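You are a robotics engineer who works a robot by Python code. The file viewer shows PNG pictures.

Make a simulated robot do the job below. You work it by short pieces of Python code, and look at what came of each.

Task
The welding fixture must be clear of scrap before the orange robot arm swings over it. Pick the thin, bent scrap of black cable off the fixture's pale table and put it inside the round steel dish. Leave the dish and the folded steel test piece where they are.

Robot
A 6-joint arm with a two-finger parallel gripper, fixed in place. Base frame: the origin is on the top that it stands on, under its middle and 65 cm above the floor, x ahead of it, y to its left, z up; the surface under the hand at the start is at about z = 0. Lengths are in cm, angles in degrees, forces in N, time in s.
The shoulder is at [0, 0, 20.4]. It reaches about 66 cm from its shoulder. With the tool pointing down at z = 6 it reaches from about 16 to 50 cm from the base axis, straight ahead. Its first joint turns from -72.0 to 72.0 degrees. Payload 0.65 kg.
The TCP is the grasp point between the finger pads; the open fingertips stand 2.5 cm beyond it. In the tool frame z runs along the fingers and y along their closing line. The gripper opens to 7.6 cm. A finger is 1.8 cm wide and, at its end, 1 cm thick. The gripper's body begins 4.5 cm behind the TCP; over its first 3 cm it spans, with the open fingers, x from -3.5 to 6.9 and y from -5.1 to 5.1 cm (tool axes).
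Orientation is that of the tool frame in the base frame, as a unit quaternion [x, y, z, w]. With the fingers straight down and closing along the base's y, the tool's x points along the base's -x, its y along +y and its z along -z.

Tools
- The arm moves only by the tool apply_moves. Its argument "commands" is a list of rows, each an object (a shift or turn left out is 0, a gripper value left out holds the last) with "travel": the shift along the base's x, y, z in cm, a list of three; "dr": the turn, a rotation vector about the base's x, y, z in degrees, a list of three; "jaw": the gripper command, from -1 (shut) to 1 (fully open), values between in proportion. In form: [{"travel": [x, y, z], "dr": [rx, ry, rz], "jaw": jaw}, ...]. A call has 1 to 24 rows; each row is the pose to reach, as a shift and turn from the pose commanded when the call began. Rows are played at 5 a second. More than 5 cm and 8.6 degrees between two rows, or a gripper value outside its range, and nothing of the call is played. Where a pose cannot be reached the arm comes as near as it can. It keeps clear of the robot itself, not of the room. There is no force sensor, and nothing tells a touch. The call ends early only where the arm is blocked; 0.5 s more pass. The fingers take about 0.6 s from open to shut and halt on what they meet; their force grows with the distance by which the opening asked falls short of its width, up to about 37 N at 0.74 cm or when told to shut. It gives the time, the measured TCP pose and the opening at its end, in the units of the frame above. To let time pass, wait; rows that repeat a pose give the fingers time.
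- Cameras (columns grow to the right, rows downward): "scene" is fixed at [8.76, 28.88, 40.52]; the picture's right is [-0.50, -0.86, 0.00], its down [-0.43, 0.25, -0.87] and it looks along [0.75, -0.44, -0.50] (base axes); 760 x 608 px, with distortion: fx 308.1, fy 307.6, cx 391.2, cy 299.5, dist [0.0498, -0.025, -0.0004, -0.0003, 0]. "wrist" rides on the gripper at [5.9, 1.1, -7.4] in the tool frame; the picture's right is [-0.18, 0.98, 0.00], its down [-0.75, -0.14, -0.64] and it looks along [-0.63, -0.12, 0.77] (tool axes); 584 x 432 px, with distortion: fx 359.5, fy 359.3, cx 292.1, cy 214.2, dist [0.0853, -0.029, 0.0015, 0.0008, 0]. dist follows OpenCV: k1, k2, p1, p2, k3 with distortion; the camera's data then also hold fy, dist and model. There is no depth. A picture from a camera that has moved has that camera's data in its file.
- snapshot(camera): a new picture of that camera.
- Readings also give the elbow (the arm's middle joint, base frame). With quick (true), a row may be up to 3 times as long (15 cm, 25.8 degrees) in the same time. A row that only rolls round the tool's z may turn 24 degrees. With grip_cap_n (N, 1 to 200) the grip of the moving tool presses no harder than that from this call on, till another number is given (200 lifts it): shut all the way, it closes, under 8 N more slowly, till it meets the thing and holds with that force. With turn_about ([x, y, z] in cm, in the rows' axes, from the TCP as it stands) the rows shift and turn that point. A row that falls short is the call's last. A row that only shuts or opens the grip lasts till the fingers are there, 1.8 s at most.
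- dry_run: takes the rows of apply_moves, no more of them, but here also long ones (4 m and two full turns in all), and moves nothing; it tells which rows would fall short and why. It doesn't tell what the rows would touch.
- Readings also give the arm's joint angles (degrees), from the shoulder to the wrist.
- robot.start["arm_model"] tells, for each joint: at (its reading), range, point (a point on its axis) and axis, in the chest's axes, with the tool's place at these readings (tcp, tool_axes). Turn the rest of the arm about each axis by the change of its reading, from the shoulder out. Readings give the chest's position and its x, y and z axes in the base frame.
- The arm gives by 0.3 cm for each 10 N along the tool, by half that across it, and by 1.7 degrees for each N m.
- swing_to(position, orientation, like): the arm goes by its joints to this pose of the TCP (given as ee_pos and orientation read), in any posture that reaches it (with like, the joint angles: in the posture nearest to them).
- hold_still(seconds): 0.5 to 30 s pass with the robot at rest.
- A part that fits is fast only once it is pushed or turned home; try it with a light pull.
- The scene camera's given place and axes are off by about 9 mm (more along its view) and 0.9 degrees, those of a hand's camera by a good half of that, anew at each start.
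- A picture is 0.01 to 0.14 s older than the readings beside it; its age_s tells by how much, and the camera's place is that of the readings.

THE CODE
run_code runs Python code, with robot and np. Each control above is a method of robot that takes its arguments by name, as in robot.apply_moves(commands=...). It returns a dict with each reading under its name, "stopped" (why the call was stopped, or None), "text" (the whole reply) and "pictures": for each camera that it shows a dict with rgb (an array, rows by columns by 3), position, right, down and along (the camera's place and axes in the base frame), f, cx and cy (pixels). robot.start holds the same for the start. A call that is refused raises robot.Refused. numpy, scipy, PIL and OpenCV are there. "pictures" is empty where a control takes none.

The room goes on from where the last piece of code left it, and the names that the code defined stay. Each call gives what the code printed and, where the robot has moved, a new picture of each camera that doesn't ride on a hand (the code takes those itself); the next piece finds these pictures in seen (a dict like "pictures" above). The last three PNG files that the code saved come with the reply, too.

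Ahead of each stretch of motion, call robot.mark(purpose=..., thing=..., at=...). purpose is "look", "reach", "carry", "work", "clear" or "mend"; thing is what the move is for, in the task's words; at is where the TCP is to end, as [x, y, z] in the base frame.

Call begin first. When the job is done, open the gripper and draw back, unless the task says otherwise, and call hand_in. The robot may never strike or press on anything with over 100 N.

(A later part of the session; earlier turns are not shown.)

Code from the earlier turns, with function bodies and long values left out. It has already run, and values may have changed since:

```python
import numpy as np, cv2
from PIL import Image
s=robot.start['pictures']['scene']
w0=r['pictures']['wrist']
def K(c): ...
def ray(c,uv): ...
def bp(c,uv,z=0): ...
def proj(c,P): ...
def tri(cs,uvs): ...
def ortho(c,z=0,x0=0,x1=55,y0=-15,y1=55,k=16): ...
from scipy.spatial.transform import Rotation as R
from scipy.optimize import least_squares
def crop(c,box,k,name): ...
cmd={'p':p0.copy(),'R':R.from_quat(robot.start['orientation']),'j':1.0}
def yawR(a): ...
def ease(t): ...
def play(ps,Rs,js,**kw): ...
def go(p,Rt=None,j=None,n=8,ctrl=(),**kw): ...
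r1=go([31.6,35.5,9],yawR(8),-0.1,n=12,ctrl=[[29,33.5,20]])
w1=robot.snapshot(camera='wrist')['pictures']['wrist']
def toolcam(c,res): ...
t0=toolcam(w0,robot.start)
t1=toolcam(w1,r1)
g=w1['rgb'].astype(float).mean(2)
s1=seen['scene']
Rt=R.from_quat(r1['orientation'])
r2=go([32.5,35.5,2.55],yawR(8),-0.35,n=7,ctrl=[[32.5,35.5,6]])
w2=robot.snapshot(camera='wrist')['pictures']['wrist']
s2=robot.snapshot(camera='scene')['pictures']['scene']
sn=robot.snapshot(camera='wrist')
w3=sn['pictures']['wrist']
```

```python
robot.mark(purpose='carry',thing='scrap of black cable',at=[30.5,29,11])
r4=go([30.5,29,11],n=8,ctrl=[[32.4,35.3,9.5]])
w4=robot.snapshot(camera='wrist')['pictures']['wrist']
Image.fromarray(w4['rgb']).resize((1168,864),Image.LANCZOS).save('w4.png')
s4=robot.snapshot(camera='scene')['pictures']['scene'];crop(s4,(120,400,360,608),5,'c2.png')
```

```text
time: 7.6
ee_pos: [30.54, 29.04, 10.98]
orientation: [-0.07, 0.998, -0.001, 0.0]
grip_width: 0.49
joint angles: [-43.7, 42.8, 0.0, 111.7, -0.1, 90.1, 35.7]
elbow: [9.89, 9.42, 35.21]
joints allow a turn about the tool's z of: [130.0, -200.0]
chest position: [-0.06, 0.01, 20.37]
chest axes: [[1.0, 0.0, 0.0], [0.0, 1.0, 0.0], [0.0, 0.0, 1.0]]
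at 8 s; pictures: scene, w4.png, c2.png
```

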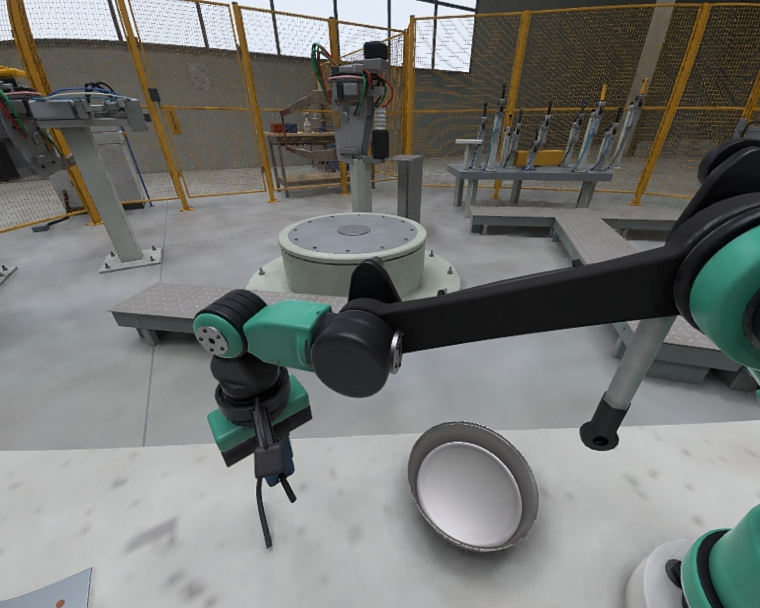

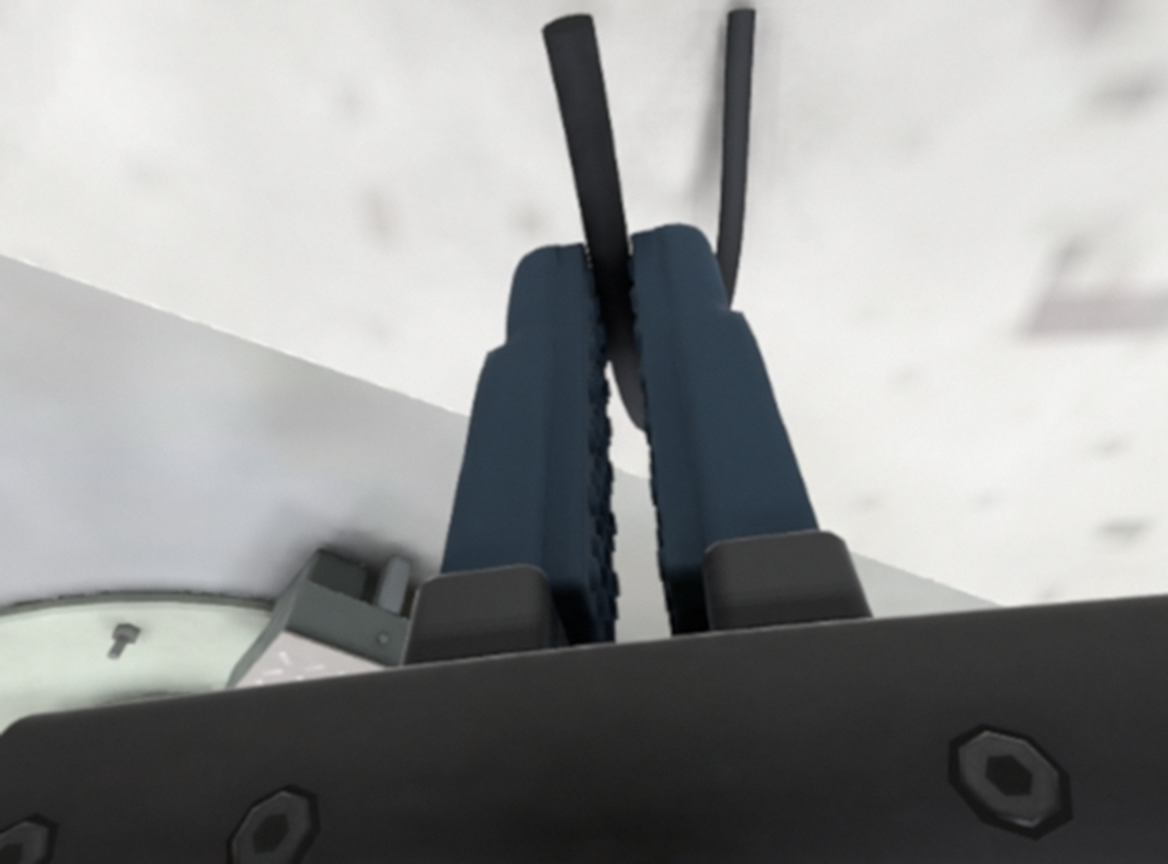

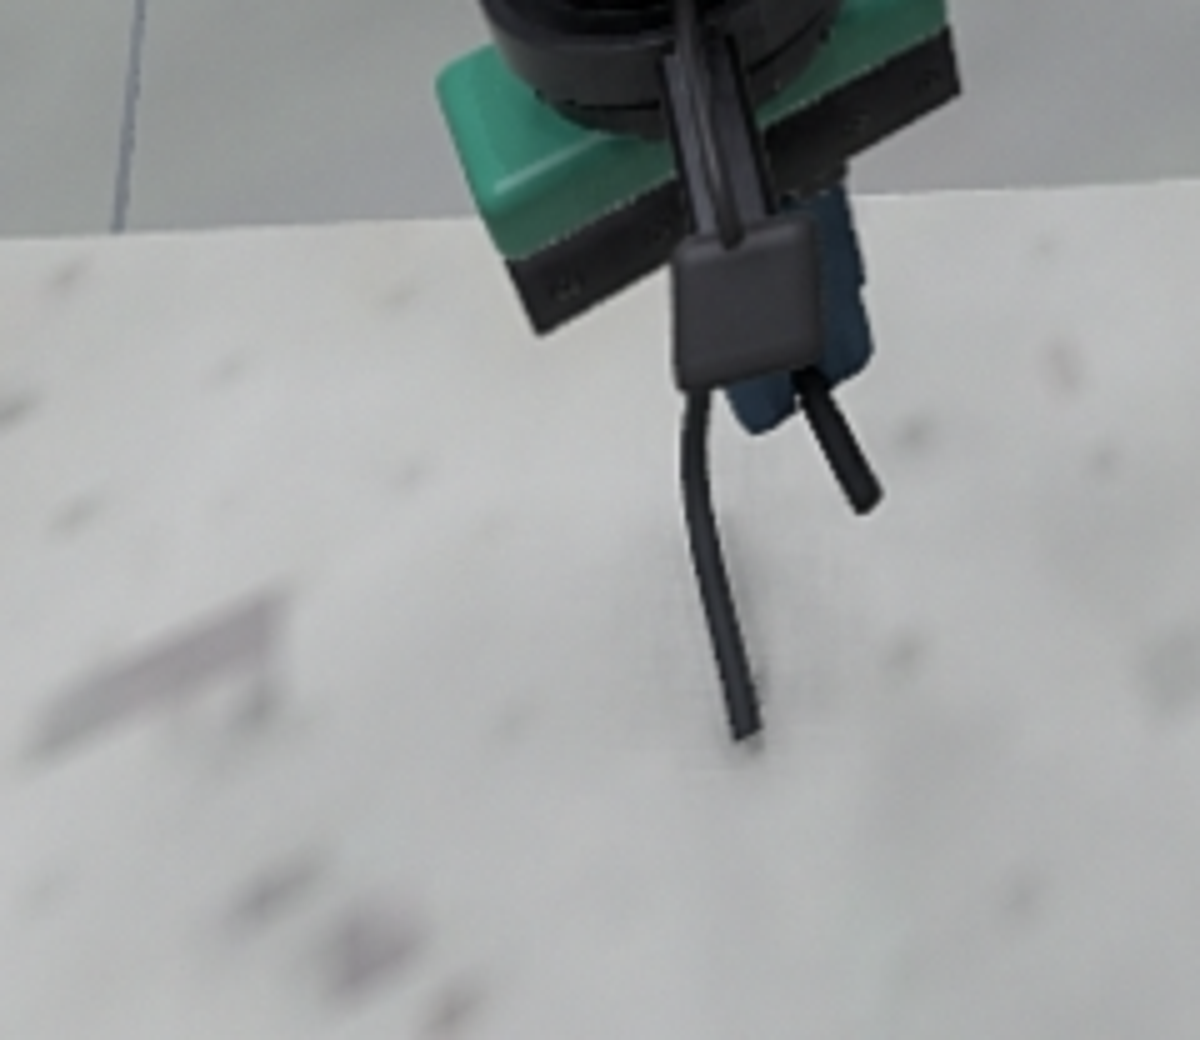

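```python
def corr(c,x):
    B=np.stack([c['right'],c['down'],c['along']],1)
    d=dict(c);d['position']=c['position']+B@x[:3]
    B2=B@R.from_rotvec(np.radians(x[3:6])).as_matrix()
    d['right'],d['down'],d['along']=B2.T
    return d
h=lambda u,v:np.array([u,v])/2-.25
def sc(u,v,x0,y0,k):return np.array([x0+u/k-.5,y0+v/k-.5])
def tip(res,side,xw,gap,zt):
    return np.array(res['ee_pos'])+R.from_quat(res['orientation']).apply([xw,side*(res['grip_width']/2+gap),zt])
st=robot.start
def resid(x):
    xs,xw=x[:6],x[6:12];tx,gap,zt=x[12:15];A,B,C,D=x[15:18],x[18:21],x[21:24],x[24:27]
    S=corr(s,xs);W0,W1,W2=[corr(w,xw) for w in(w0,w1,w2)]
    r=[xs[:3]/[.4,.4,.8],xs[3:]/.55,xw[:3]/[.25,.25,.5],xw[3:]/.35,[(tx-.55)/.2,(gap-.1)/.1,(zt-2.5)/.05,(A[2]-.3)/.05,(B[2]-.3)/.05,(C[2]-.3)/1,(D[2]-.3)/1]]
    def o(c,P,uv,sg=1.5):r.append((proj(c,P)[0]-uv)/sg)
    o(W0,tip(st,-1,tx,gap,zt),h(345,286),3);o(W0,tip(st,1,tx,gap,zt),h(900,184),3)
    o(W1,tip(r1,-1,tx,gap,zt),h(484,261),3);o(W1,tip(r1,1,tx,gap,zt),h(737,215),3)
    o(S,tip(st,-1,tx,gap,zt),h(918,833),4);o(S,tip(st,1,tx,gap,zt),h(603,1010),4)
    o(S,tip(r1,-1,tx,gap,zt),sc(890,445,110,440,7));o(S,tip(r1,1,tx,gap,zt),sc(607,625,110,440,7))
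    o(S,tip(r2,-1,tx,gap,zt),sc(888,415,120,470,7))
    o(W0,A,h(827,208));o(W1,A,h(575,2),2);o(W2,A,h(561,23),3);o(S,A,sc(958,530,120,495,8))
    o(W0,B,h(1011,188));o(W1,B,h(1066,7),2)
    o(W0,C,h(1137,234));o(S,C,h(121,1207))
    o(W1,D,h(1147,299),2);o(S,D,h(184,1135))
    return np.concatenate([np.ravel(a) for a in r])
x0=np.r_[np.zeros(12),.55,.1,2.5,28.8,35.2,.3,29.4,44.5,.3,33.5,51.5,.3,36,49,.3]
sol=least_squares(resid,x0);X=sol.x;print(X);print(sol.fun)
S=corr(s,X[:6]);cw=lambda w:corr(w,X[6:12])
print('hanging end',tri([S,cw(w4)],[sc(745,738,120,400,5),h(741,9)]))
print('held end',tri([S,cw(w4)],[sc(870,505,120,400,5),h(567,23)]))
# dish
rim=[sc(u,v,395,410,7) for u,v in [(92,400),(130,260),(250,125),(440,76),(620,112),(800,228),(930,400),(1005,620),(975,785),(860,930),(640,992),(450,948),(280,835),(150,665)]]
bot=[sc(u,v,395,410,7) for u,v in [(155,520),(185,370),(280,262),(430,222),(600,262),(760,385),(860,530),(890,690),(850,850),(770,932)]]
rimw=[h(*p) for p in [(127,130),(150,55),(240,12),(340,35),(420,100),(464,200),(445,280),(385,323),(250,305),(165,228)]]
botw=[h(*p) for p in [(182,120),(205,60),(280,29),(360,58),(425,120),(449,195),(420,262),(290,277),(215,215)]]
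def dres(y):
    cx,cy,rr,hh,rb=y
    f=lambda c,p,z,r:np.linalg.norm(bp(c,p,z)[:,:2]-[cx,cy],axis=1)-r
    return np.r_[f(S,rim,hh,rr),f(S,bot,.4,rb),f(cw(w0),rimw,hh,rr),f(cw(w0),botw,.4,rb)]
ds=least_squares(dres,[22.5,9.3,7.5,3.2,6.3]);print('dish',ds.x,ds.fun)
```

```text
[ 0.25  0.15 -0.67  0.21  0.33  0.15 -0.37  0.26  0.84 -0.2  -0.06  0.08
  0.64  0.13  2.5  29.13 34.97  0.3  29.83 44.16  0.3  33.89 51.03  0.24
 36.34 48.55  0.24]
[ 0.63  0.37 -0.83  0.38  0.61  0.27 -1.47  1.04  1.68 -0.56 -0.18  0.24
  0.44  0.35  0.   -0.01  0.03 -0.06 -0.06 -0.96 -0.47 -1.28 -0.03  0.74
  0.38  0.83  0.58  0.36  0.1  -0.09  0.32 -0.08 -0.05 -0.12 -0.08 -0.01
  0.13 -0.05  0.6   0.06 -0.44  0.18  0.21  0.41  0.04  0.36 -0.12 -0.19
  0.01  0.08  0.08  0.09  0.06 -0.04 -0.27 -0.2  -0.37]
hanging end [28.71 32.09  0.53]
held end [27.16 28.64  8.72]
dish [22.41  9.23  7.66  3.13  6.46] [-0.    0.03  0.19  0.2   0.15 -0.05 -0.25 -0.09 -0.12 -0.07 -0.02 -0.01
 -0.02 -0.01 -0.04  0.04  0.11  0.03 -0.09 -0.22 -0.08 -0.11 -0.05 -0.06
  0.16  0.21  0.16  0.09  0.03 -0.02 -0.13 -0.18 -0.13 -0.13  0.15  0.2
  0.19 -0.11 -0.07  0.01 -0.06  0.14  0.04]
at 8 s; pictures: none, as the robot has not moved
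```

```python
robot.mark(purpose='carry',thing='scrap of black cable',at=[22.6,10,16])
r5=go([22.6,10,16],n=13,ctrl=[[29.5,26.5,19.5],[23.5,13,19.5]])
w5=robot.snapshot(camera='wrist')['pictures']['wrist']
Image.fromarray(w5['rgb']).resize((1168,864),Image.LANCZOS).save('w5.png')
s5=robot.snapshot(camera='scene')['pictures']['scene'];crop(s5,(360,340,600,570),5,'c2.png')
```

```text
time: 10.4
ee_pos: [22.65, 10.18, 16.08]
orientation: [-0.07, 0.998, -0.001, 0.0]
grip_width: 0.49
joint angles: [-24.1, -11.0, 0.0, 111.6, -0.2, 90.1, 16.1]
elbow: [-3.63, -1.66, 39.97]
joints allow a turn about the tool's z of: [150.0, -180.0]
chest position: [-0.06, 0.01, 20.37]
chest axes: [[1.0, 0.0, 0.0], [0.0, 1.0, 0.0], [0.0, 0.0, 1.0]]
at 11 s; pictures: scene, w5.png, c2.png
```

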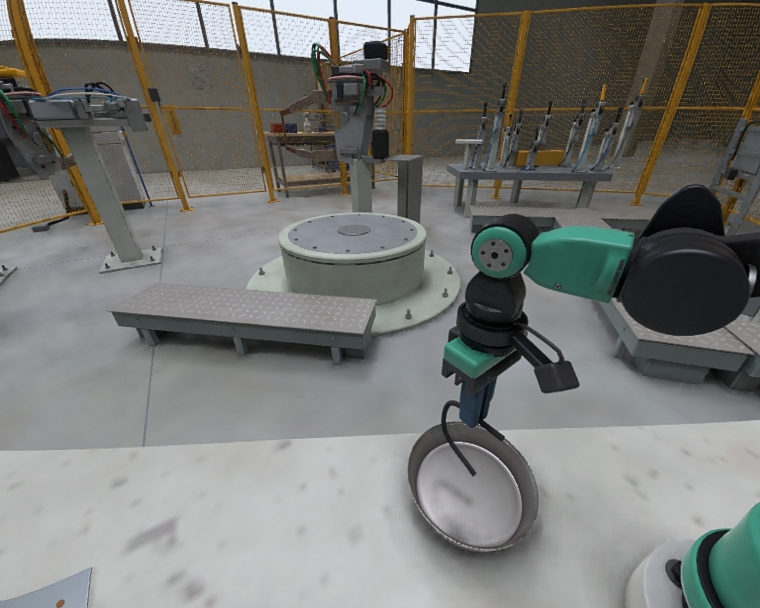

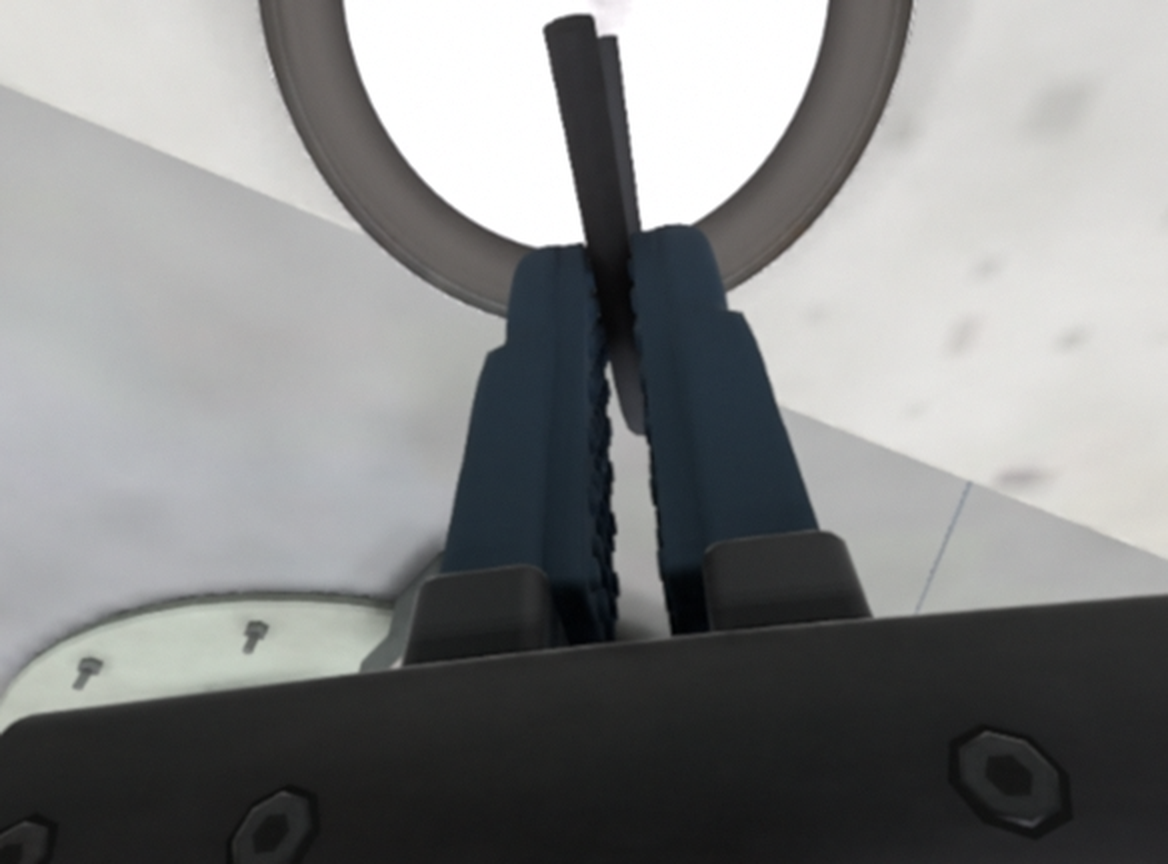

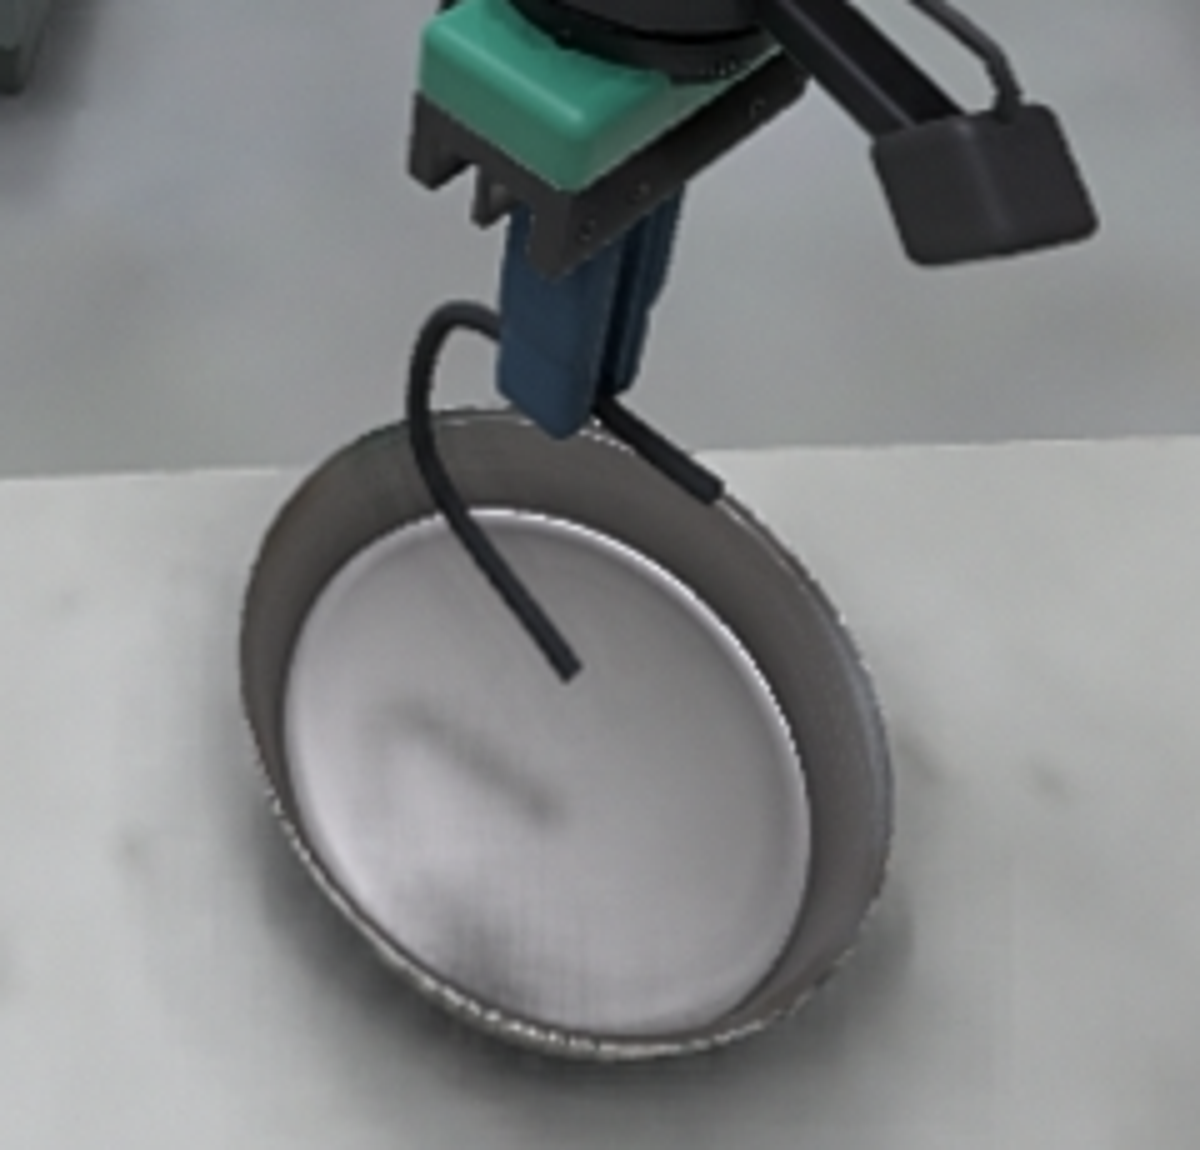

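```python
E=tri([S,cw(w5)],[sc(571,675,360,340,5),h(605,36)]);H=tri([S,cw(w5)],[sc(716,491,360,340,5),h(568,23)])
print('hanging end',E,'held end',H,'dist',np.linalg.norm(E-H),'rest dist',np.linalg.norm(X[15:18]-X[18:21]))
print('rel',E-r5['ee_pos'],H-r5['ee_pos'])
# rest shape on the table
pts=[h(*p) for p in [(575,2),(590,90),(603,190),(622,260),(660,300),(715,308),(870,275),(930,232),(985,150),(1066,7)]]
U=bp(cw(w1),pts,0.3);print(U-[32.55,35.5,0])
from scipy.optimize import minimize
m=minimize(lambda c:np.linalg.norm(U[:,:2]-c,axis=1).max(),[32,39.5],method='Nelder-Mead');print(m.x-[32.55,35.5],m.fun)
# dish again from close
rim5=[h(*p) for p in [(259,5),(280,105),(335,200),(420,278),(500,316),(735,290),(810,235),(875,145),(912,20)]]
bot5=[h(*p) for p in [(344,5),(365,95),(420,180),(520,243),(700,218),(770,155),(815,70),(827,5)]]
def dres2(y):
    cx,cy,rr,hh,rb=y
    f=lambda c,p,z,r:np.linalg.norm(bp(c,p,z)[:,:2]-[cx,cy],axis=1)-r
    return np.r_[dres(y),2*f(cw(w5),rim5,hh,rr),2*f(cw(w5),bot5,.4,rb)]
ds=least_squares(dres2,ds.x);print('dish',ds.x,ds.fun[-17:]/2)
```

```text
hanging end [21.25 10.14  5.56] held end [19.32  9.64 13.95] dist 8.620652162378812 rest dist 9.212761098297646
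rel [ -1.4   -0.04 -10.52] [-3.33 -0.54 -2.13]
[[-3.39 -0.53  0.3 ]
 [-1.85 -0.31  0.3 ]
 [ 0.23 -0.11  0.3 ]
 [ 1.96  0.3   0.3 ]
 [ 3.11  1.24  0.3 ]
 [ 3.42  2.63  0.3 ]
 [ 2.7   6.3   0.3 ]
 [ 1.67  7.42  0.3 ]
 [-0.14  8.05  0.3 ]
 [-2.72  8.67  0.3 ]]
[-1.12  3.93] 5.009872258001867
dish [22.27  9.57  7.6   3.77  6.57] [ 0.    0.09  0.01 -0.11 -0.16  0.    0.17  0.23  0.14 -0.01  0.06  0.04
 -0.03 -0.03  0.08  0.13  0.07]
at 11 s; pictures: none, as the robot has not moved
```

```python
robot.mark(purpose='carry',thing='scrap of black cable',at=[23.2,8.5,8.5])
ps=[np.array(p) for p in [(22.65,10.4,15.6),(22.75,11.4,14.6),(22.9,12.6,13.3),(23.0,13.5,12.0),(23.0,13.7,11.15),(23.0,13.1,10.75),(23.05,12.1,10.5),(23.1,10.9,10.1),(23.15,9.7,9.45),(23.15,8.9,8.85),(23.2,8.5,8.5)]]
r6=play(ps,[cmd['R']]*len(ps),[-1.]*len(ps))
w6=robot.snapshot(camera='wrist')['pictures']['wrist']
Image.fromarray(w6['rgb']).resize((1168,864),Image.LANCZOS).save('w6.png')
s6=robot.snapshot(camera='scene')['pictures']['scene'];crop(s6,(380,370,580,570),5,'c2.png')
```

```text
time: 13.4
ee_pos: [23.23, 8.55, 8.54]
orientation: [-0.07, 0.998, -0.001, 0.0]
grip_width: 0.49
joint angles: [-20.5, 5.0, 0.0, 139.5, -0.2, 90.1, 12.5]
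elbow: [1.5, 0.56, 40.29]
joints allow a turn about the tool's z of: [160.0, -180.0]
chest position: [-0.06, 0.01, 20.37]
chest axes: [[1.0, 0.0, 0.0], [0.0, 1.0, 0.0], [0.0, 0.0, 1.0]]
at 13 s; pictures: scene, w6.png, c2.png
```

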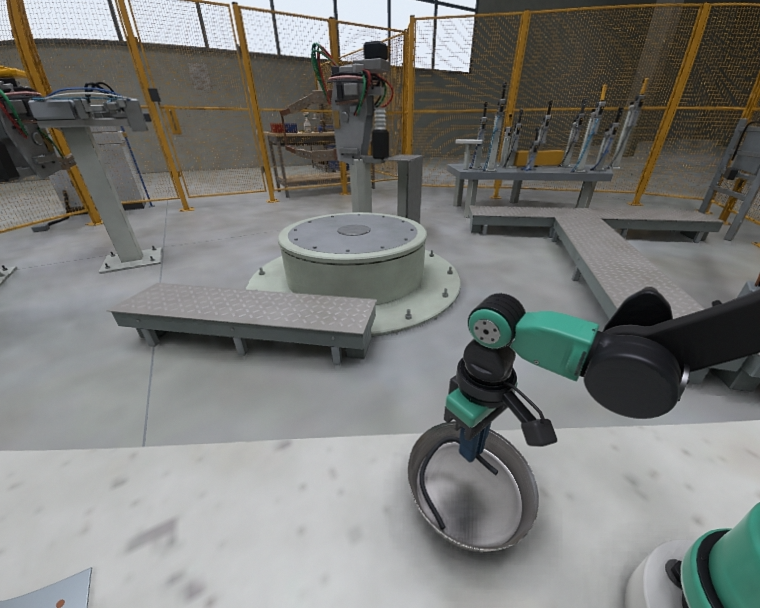

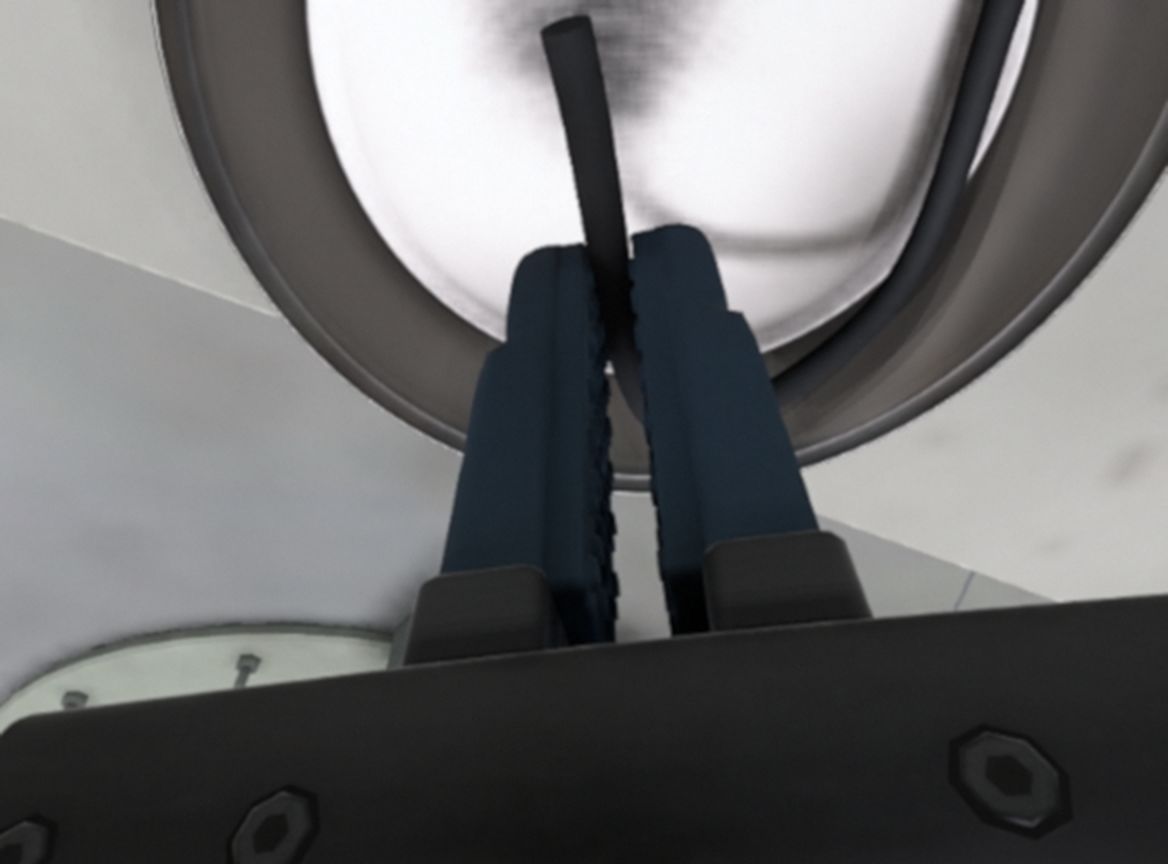

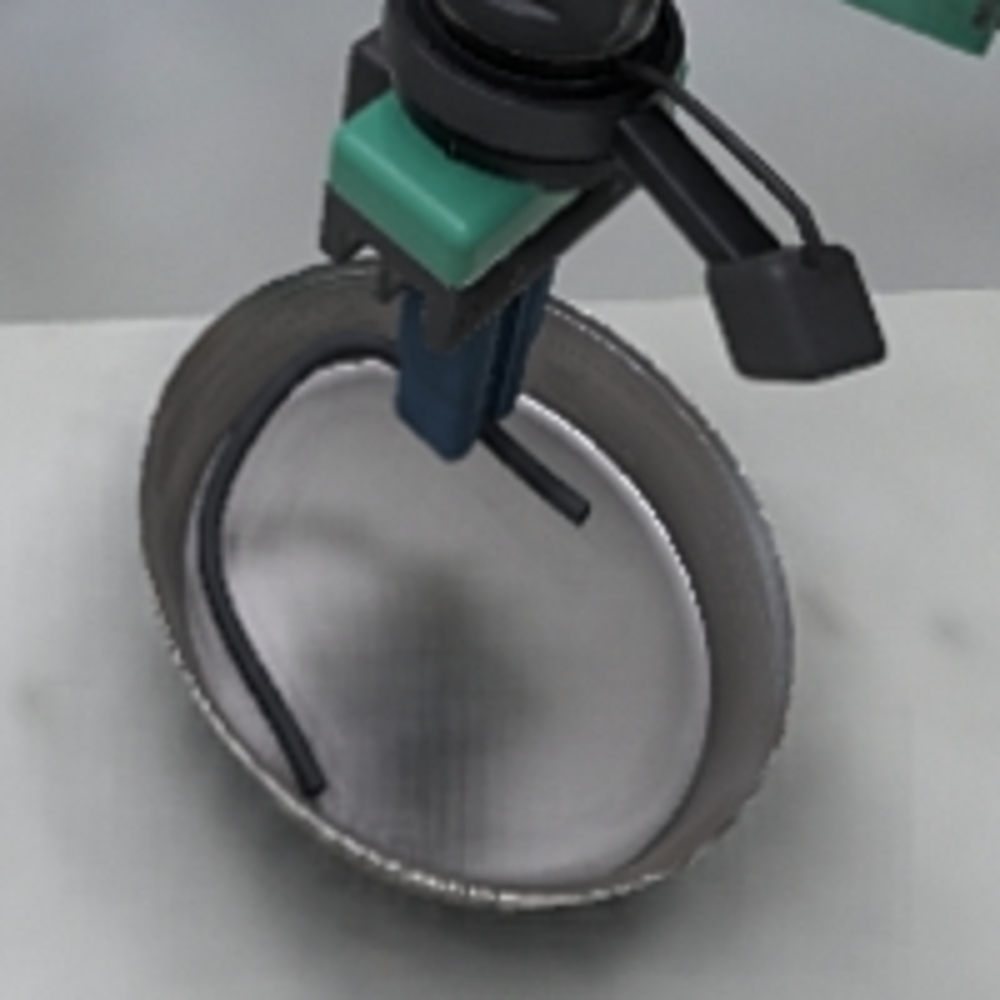

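```python
print('end',bp(S,[sc(314,790,380,370,5)],0.6))
robot.mark(purpose='carry',thing='scrap of black cable',at=[23.2,5.9,3.3])
r7=go([23.2,5.9,3.3],n=7,ctrl=[[23.2,6.2,6.3]])
w7=robot.snapshot(camera='wrist')['pictures']['wrist']
Image.fromarray(w7['rgb']).resize((1168,864),Image.LANCZOS).save('w7.png')
s7=robot.snapshot(camera='scene')['pictures']['scene'];crop(s7,(380,370,580,570),5,'c2.png')
```

```text
end [[20.55 14.83  0.6 ]]
time: 15.2
ee_pos: [23.15, 6.16, 3.96]
orientation: [-0.07, 0.998, -0.001, 0.0]
grip_width: 0.49
joint angles: [-15.0, 19.8, 0.0, 158.9, -0.2, 90.0, 7.0]
elbow: [6.63, 1.9, 39.52]
joints allow a turn about the tool's z of: [160.0, -180.0]
chest position: [-0.06, 0.01, 20.37]
chest axes: [[1.0, 0.0, 0.0], [0.0, 1.0, 0.0], [0.0, 0.0, 1.0]]
stopped in row 7: the arm was blocked; the commanded pose is now the measured one
at 15 s; pictures: scene, w7.png, c2.png
```

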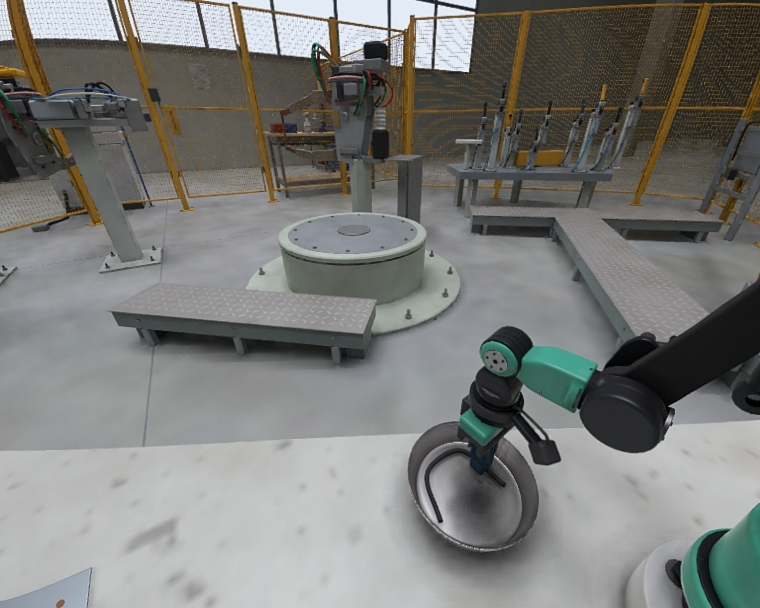

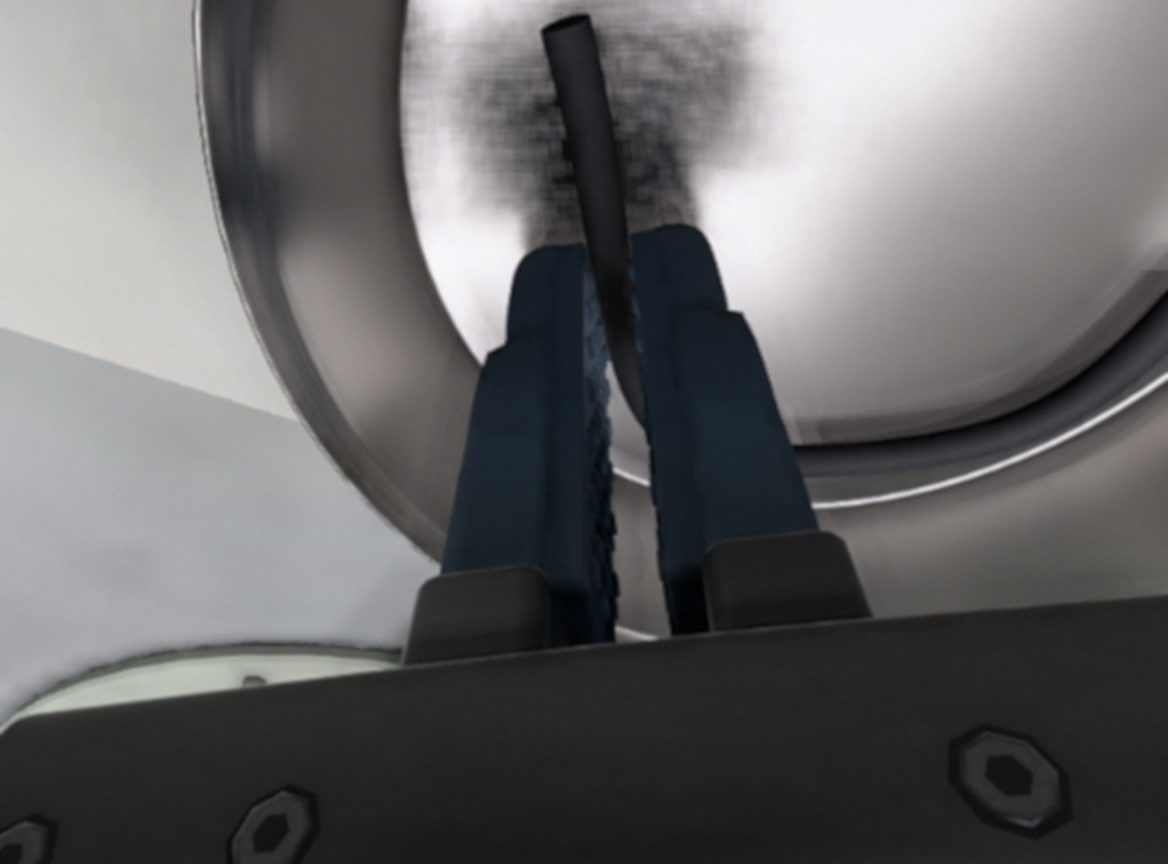

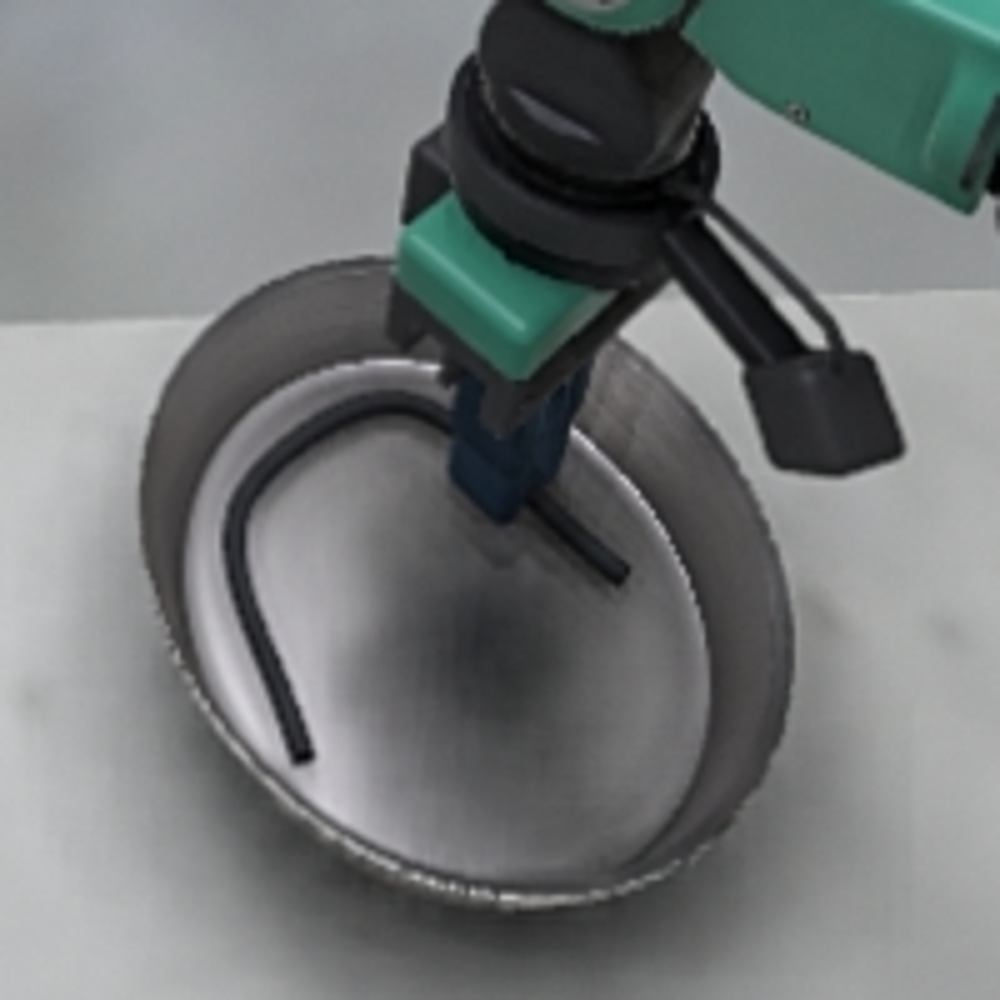

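```python
cmd['p']=np.array(r7['ee_pos']);cmd['R']=R.from_quat(r7['orientation'])
p=cmd['p'].copy()
robot.mark(purpose='clear',thing='scrap of black cable',at=[float(p[0]),float(p[1]),17])
r8=play([p+[0,0,0.1]],[cmd['R']],[-0.55])
print('--')
w8=robot.snapshot(camera='wrist')['pictures']['wrist']
Image.fromarray(w8['rgb']).resize((1168,864),Image.LANCZOS).save('w8.png')
```

```text
time: 16.0
ee_pos: [23.14, 6.24, 4.05]
orientation: [-0.07, 0.998, -0.001, 0.0]
grip_width: 1.7
joint angles: [-15.0, 19.4, 0.0, 158.6, -0.2, 90.0, 7.0]
elbow: [6.52, 1.73, 39.57]
joints allow a turn about the tool's z of: [160.0, -180.0]
chest position: [-0.06, 0.01, 20.37]
chest axes: [[1.0, 0.0, 0.0], [0.0, 1.0, 0.0], [0.0, 0.0, 1.0]]
--
at 16 s; pictures: scene, w8.png
```

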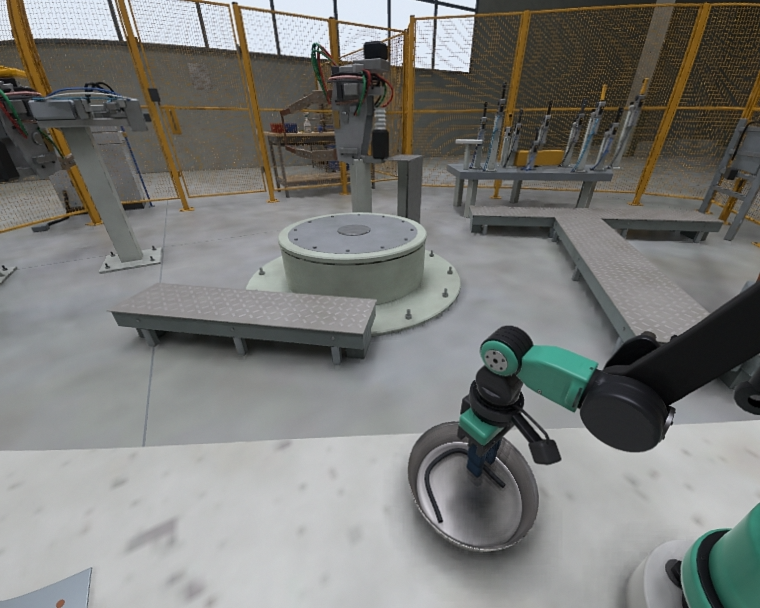

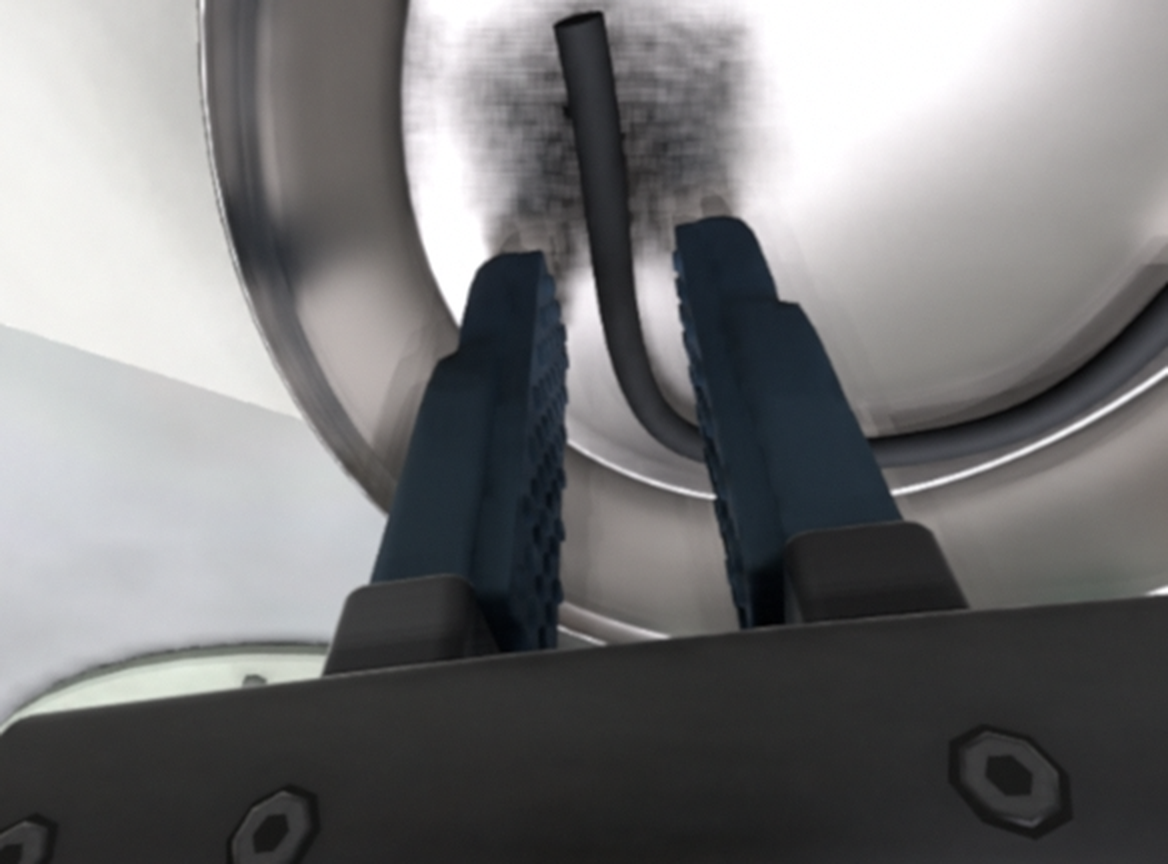

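```python
robot.mark(purpose='clear',thing='scrap of black cable',at=[23.15,6.2,18])
zs=[4.7,6.4,8.9,11.7,14.4,16.5,17.7,18.0];js=[-0.55,-0.55,-0.55,-0.2,0.3,0.8,1,1]
r9=play([np.array([23.15,6.2,z]) for z in zs],[cmd['R']]*8,js)
w9=robot.snapshot(camera='wrist')['pictures']['wrist']
Image.fromarray(w9['rgb']).resize((1168,864),Image.LANCZOS).save('w9.png')
s9=robot.snapshot(camera='scene')['pictures']['scene']
a=np.hstack([s['rgb'][400:570,390:560],s9['rgb'][400:570,390:560]])
b=np.hstack([s['rgb'][500:608,0:170],s9['rgb'][500:608,0:170]])
Image.fromarray(np.vstack([a,b])).resize((1360,1112),Image.BICUBIC).save('cmp.png')
```

```text
time: 17.9
ee_pos: [23.16, 6.17, 17.89]
orientation: [-0.07, 0.998, -0.001, 0.0]
grip_width: 7.6
joint angles: [-15.0, -15.4, 0.0, 105.0, -0.2, 90.1, 7.1]
elbow: [-5.02, -1.45, 39.71]
joints allow a turn about the tool's z of: [160.0, -180.0]
chest position: [-0.06, 0.01, 20.37]
chest axes: [[1.0, 0.0, 0.0], [0.0, 1.0, 0.0], [0.0, 0.0, 1.0]]
at 18 s; pictures: scene, w9.png, cmp.png
```

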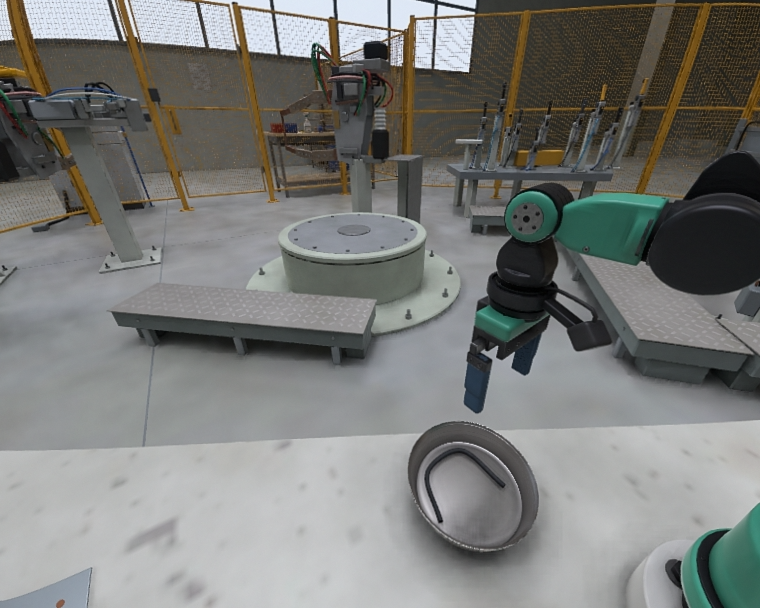

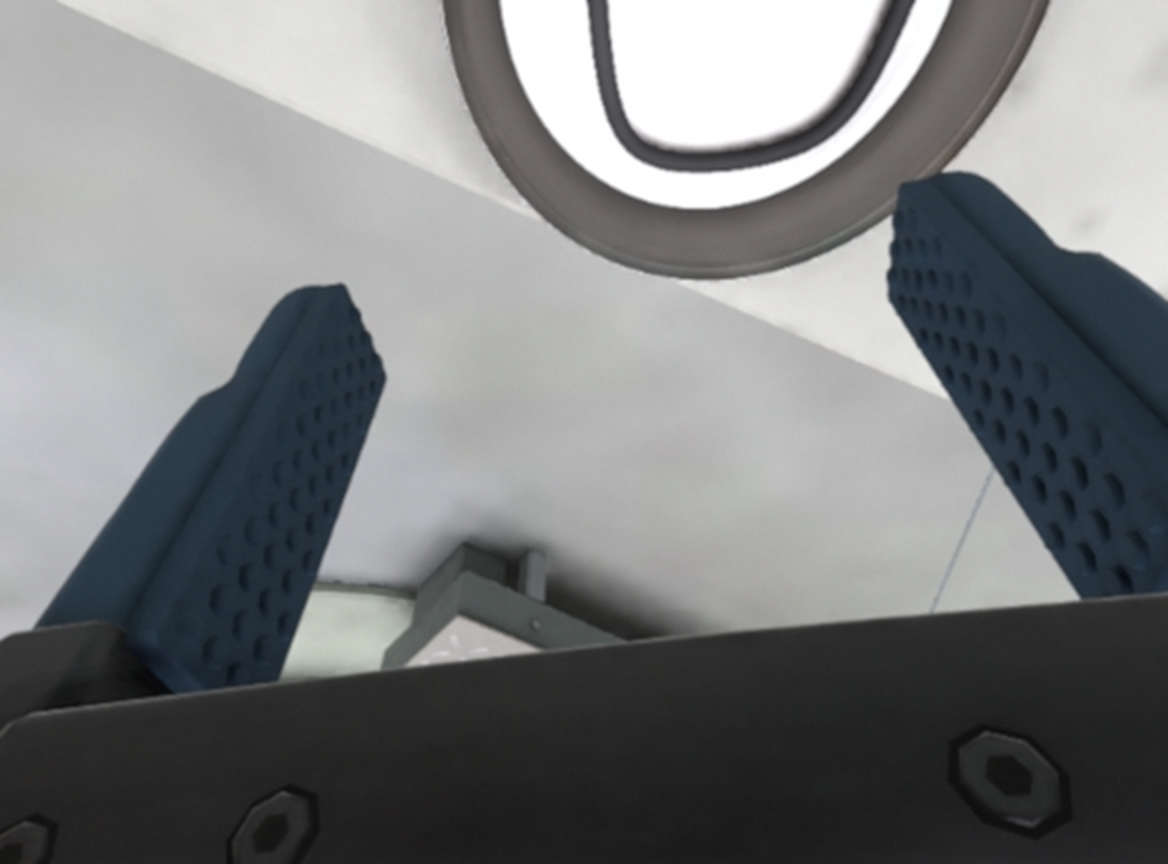

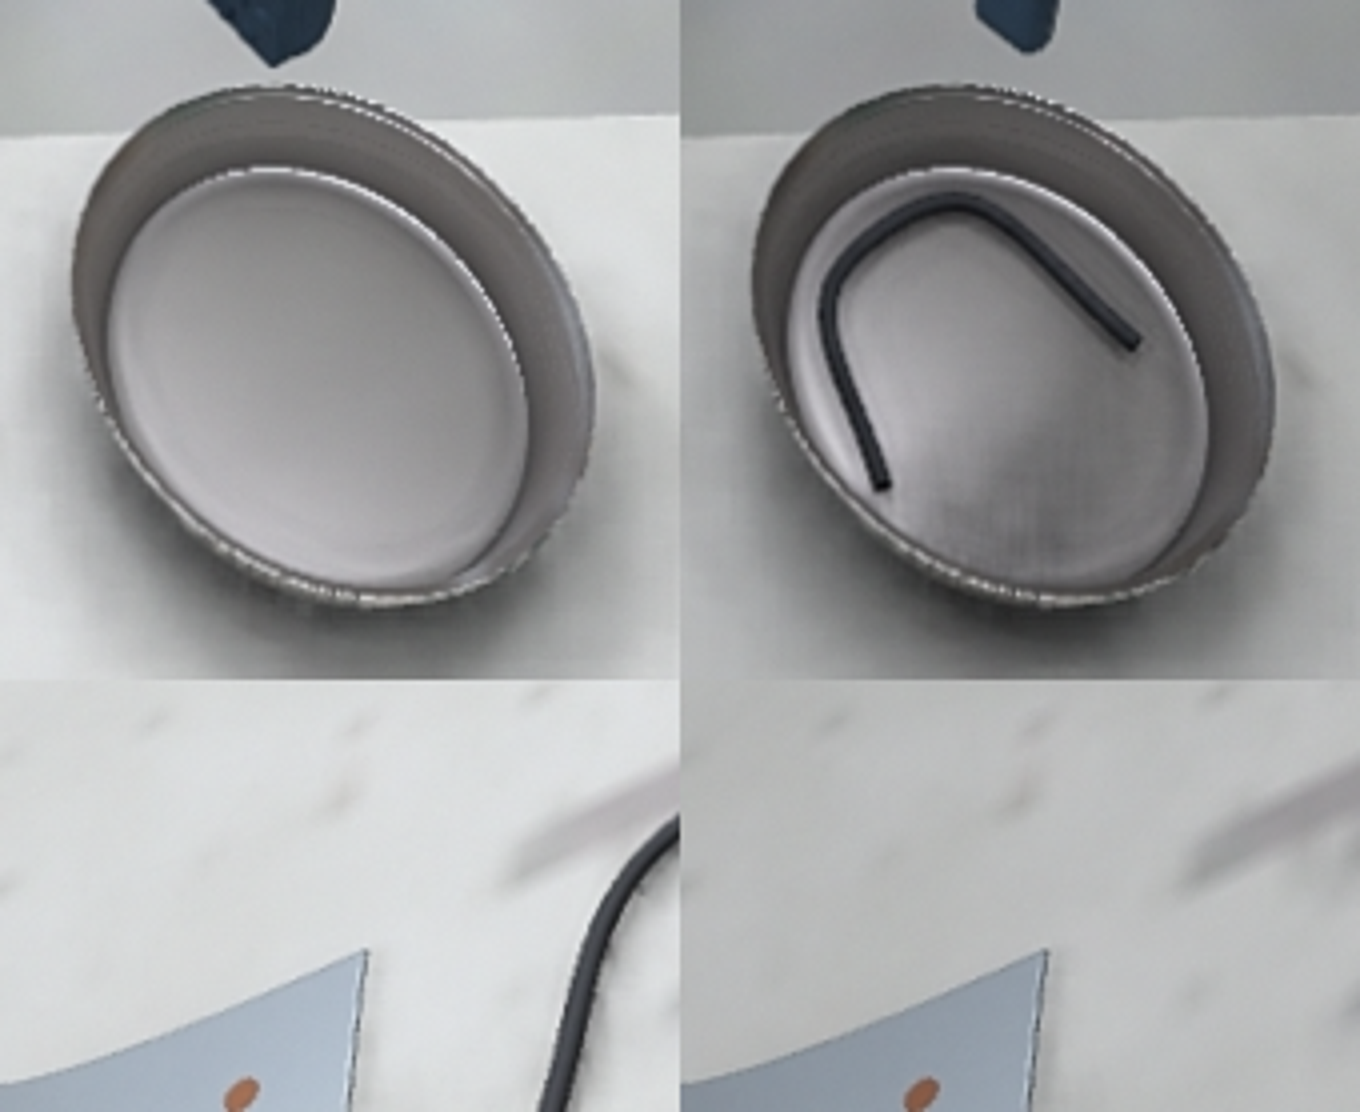

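Request:
hand_in()

```text
Handed in.
```

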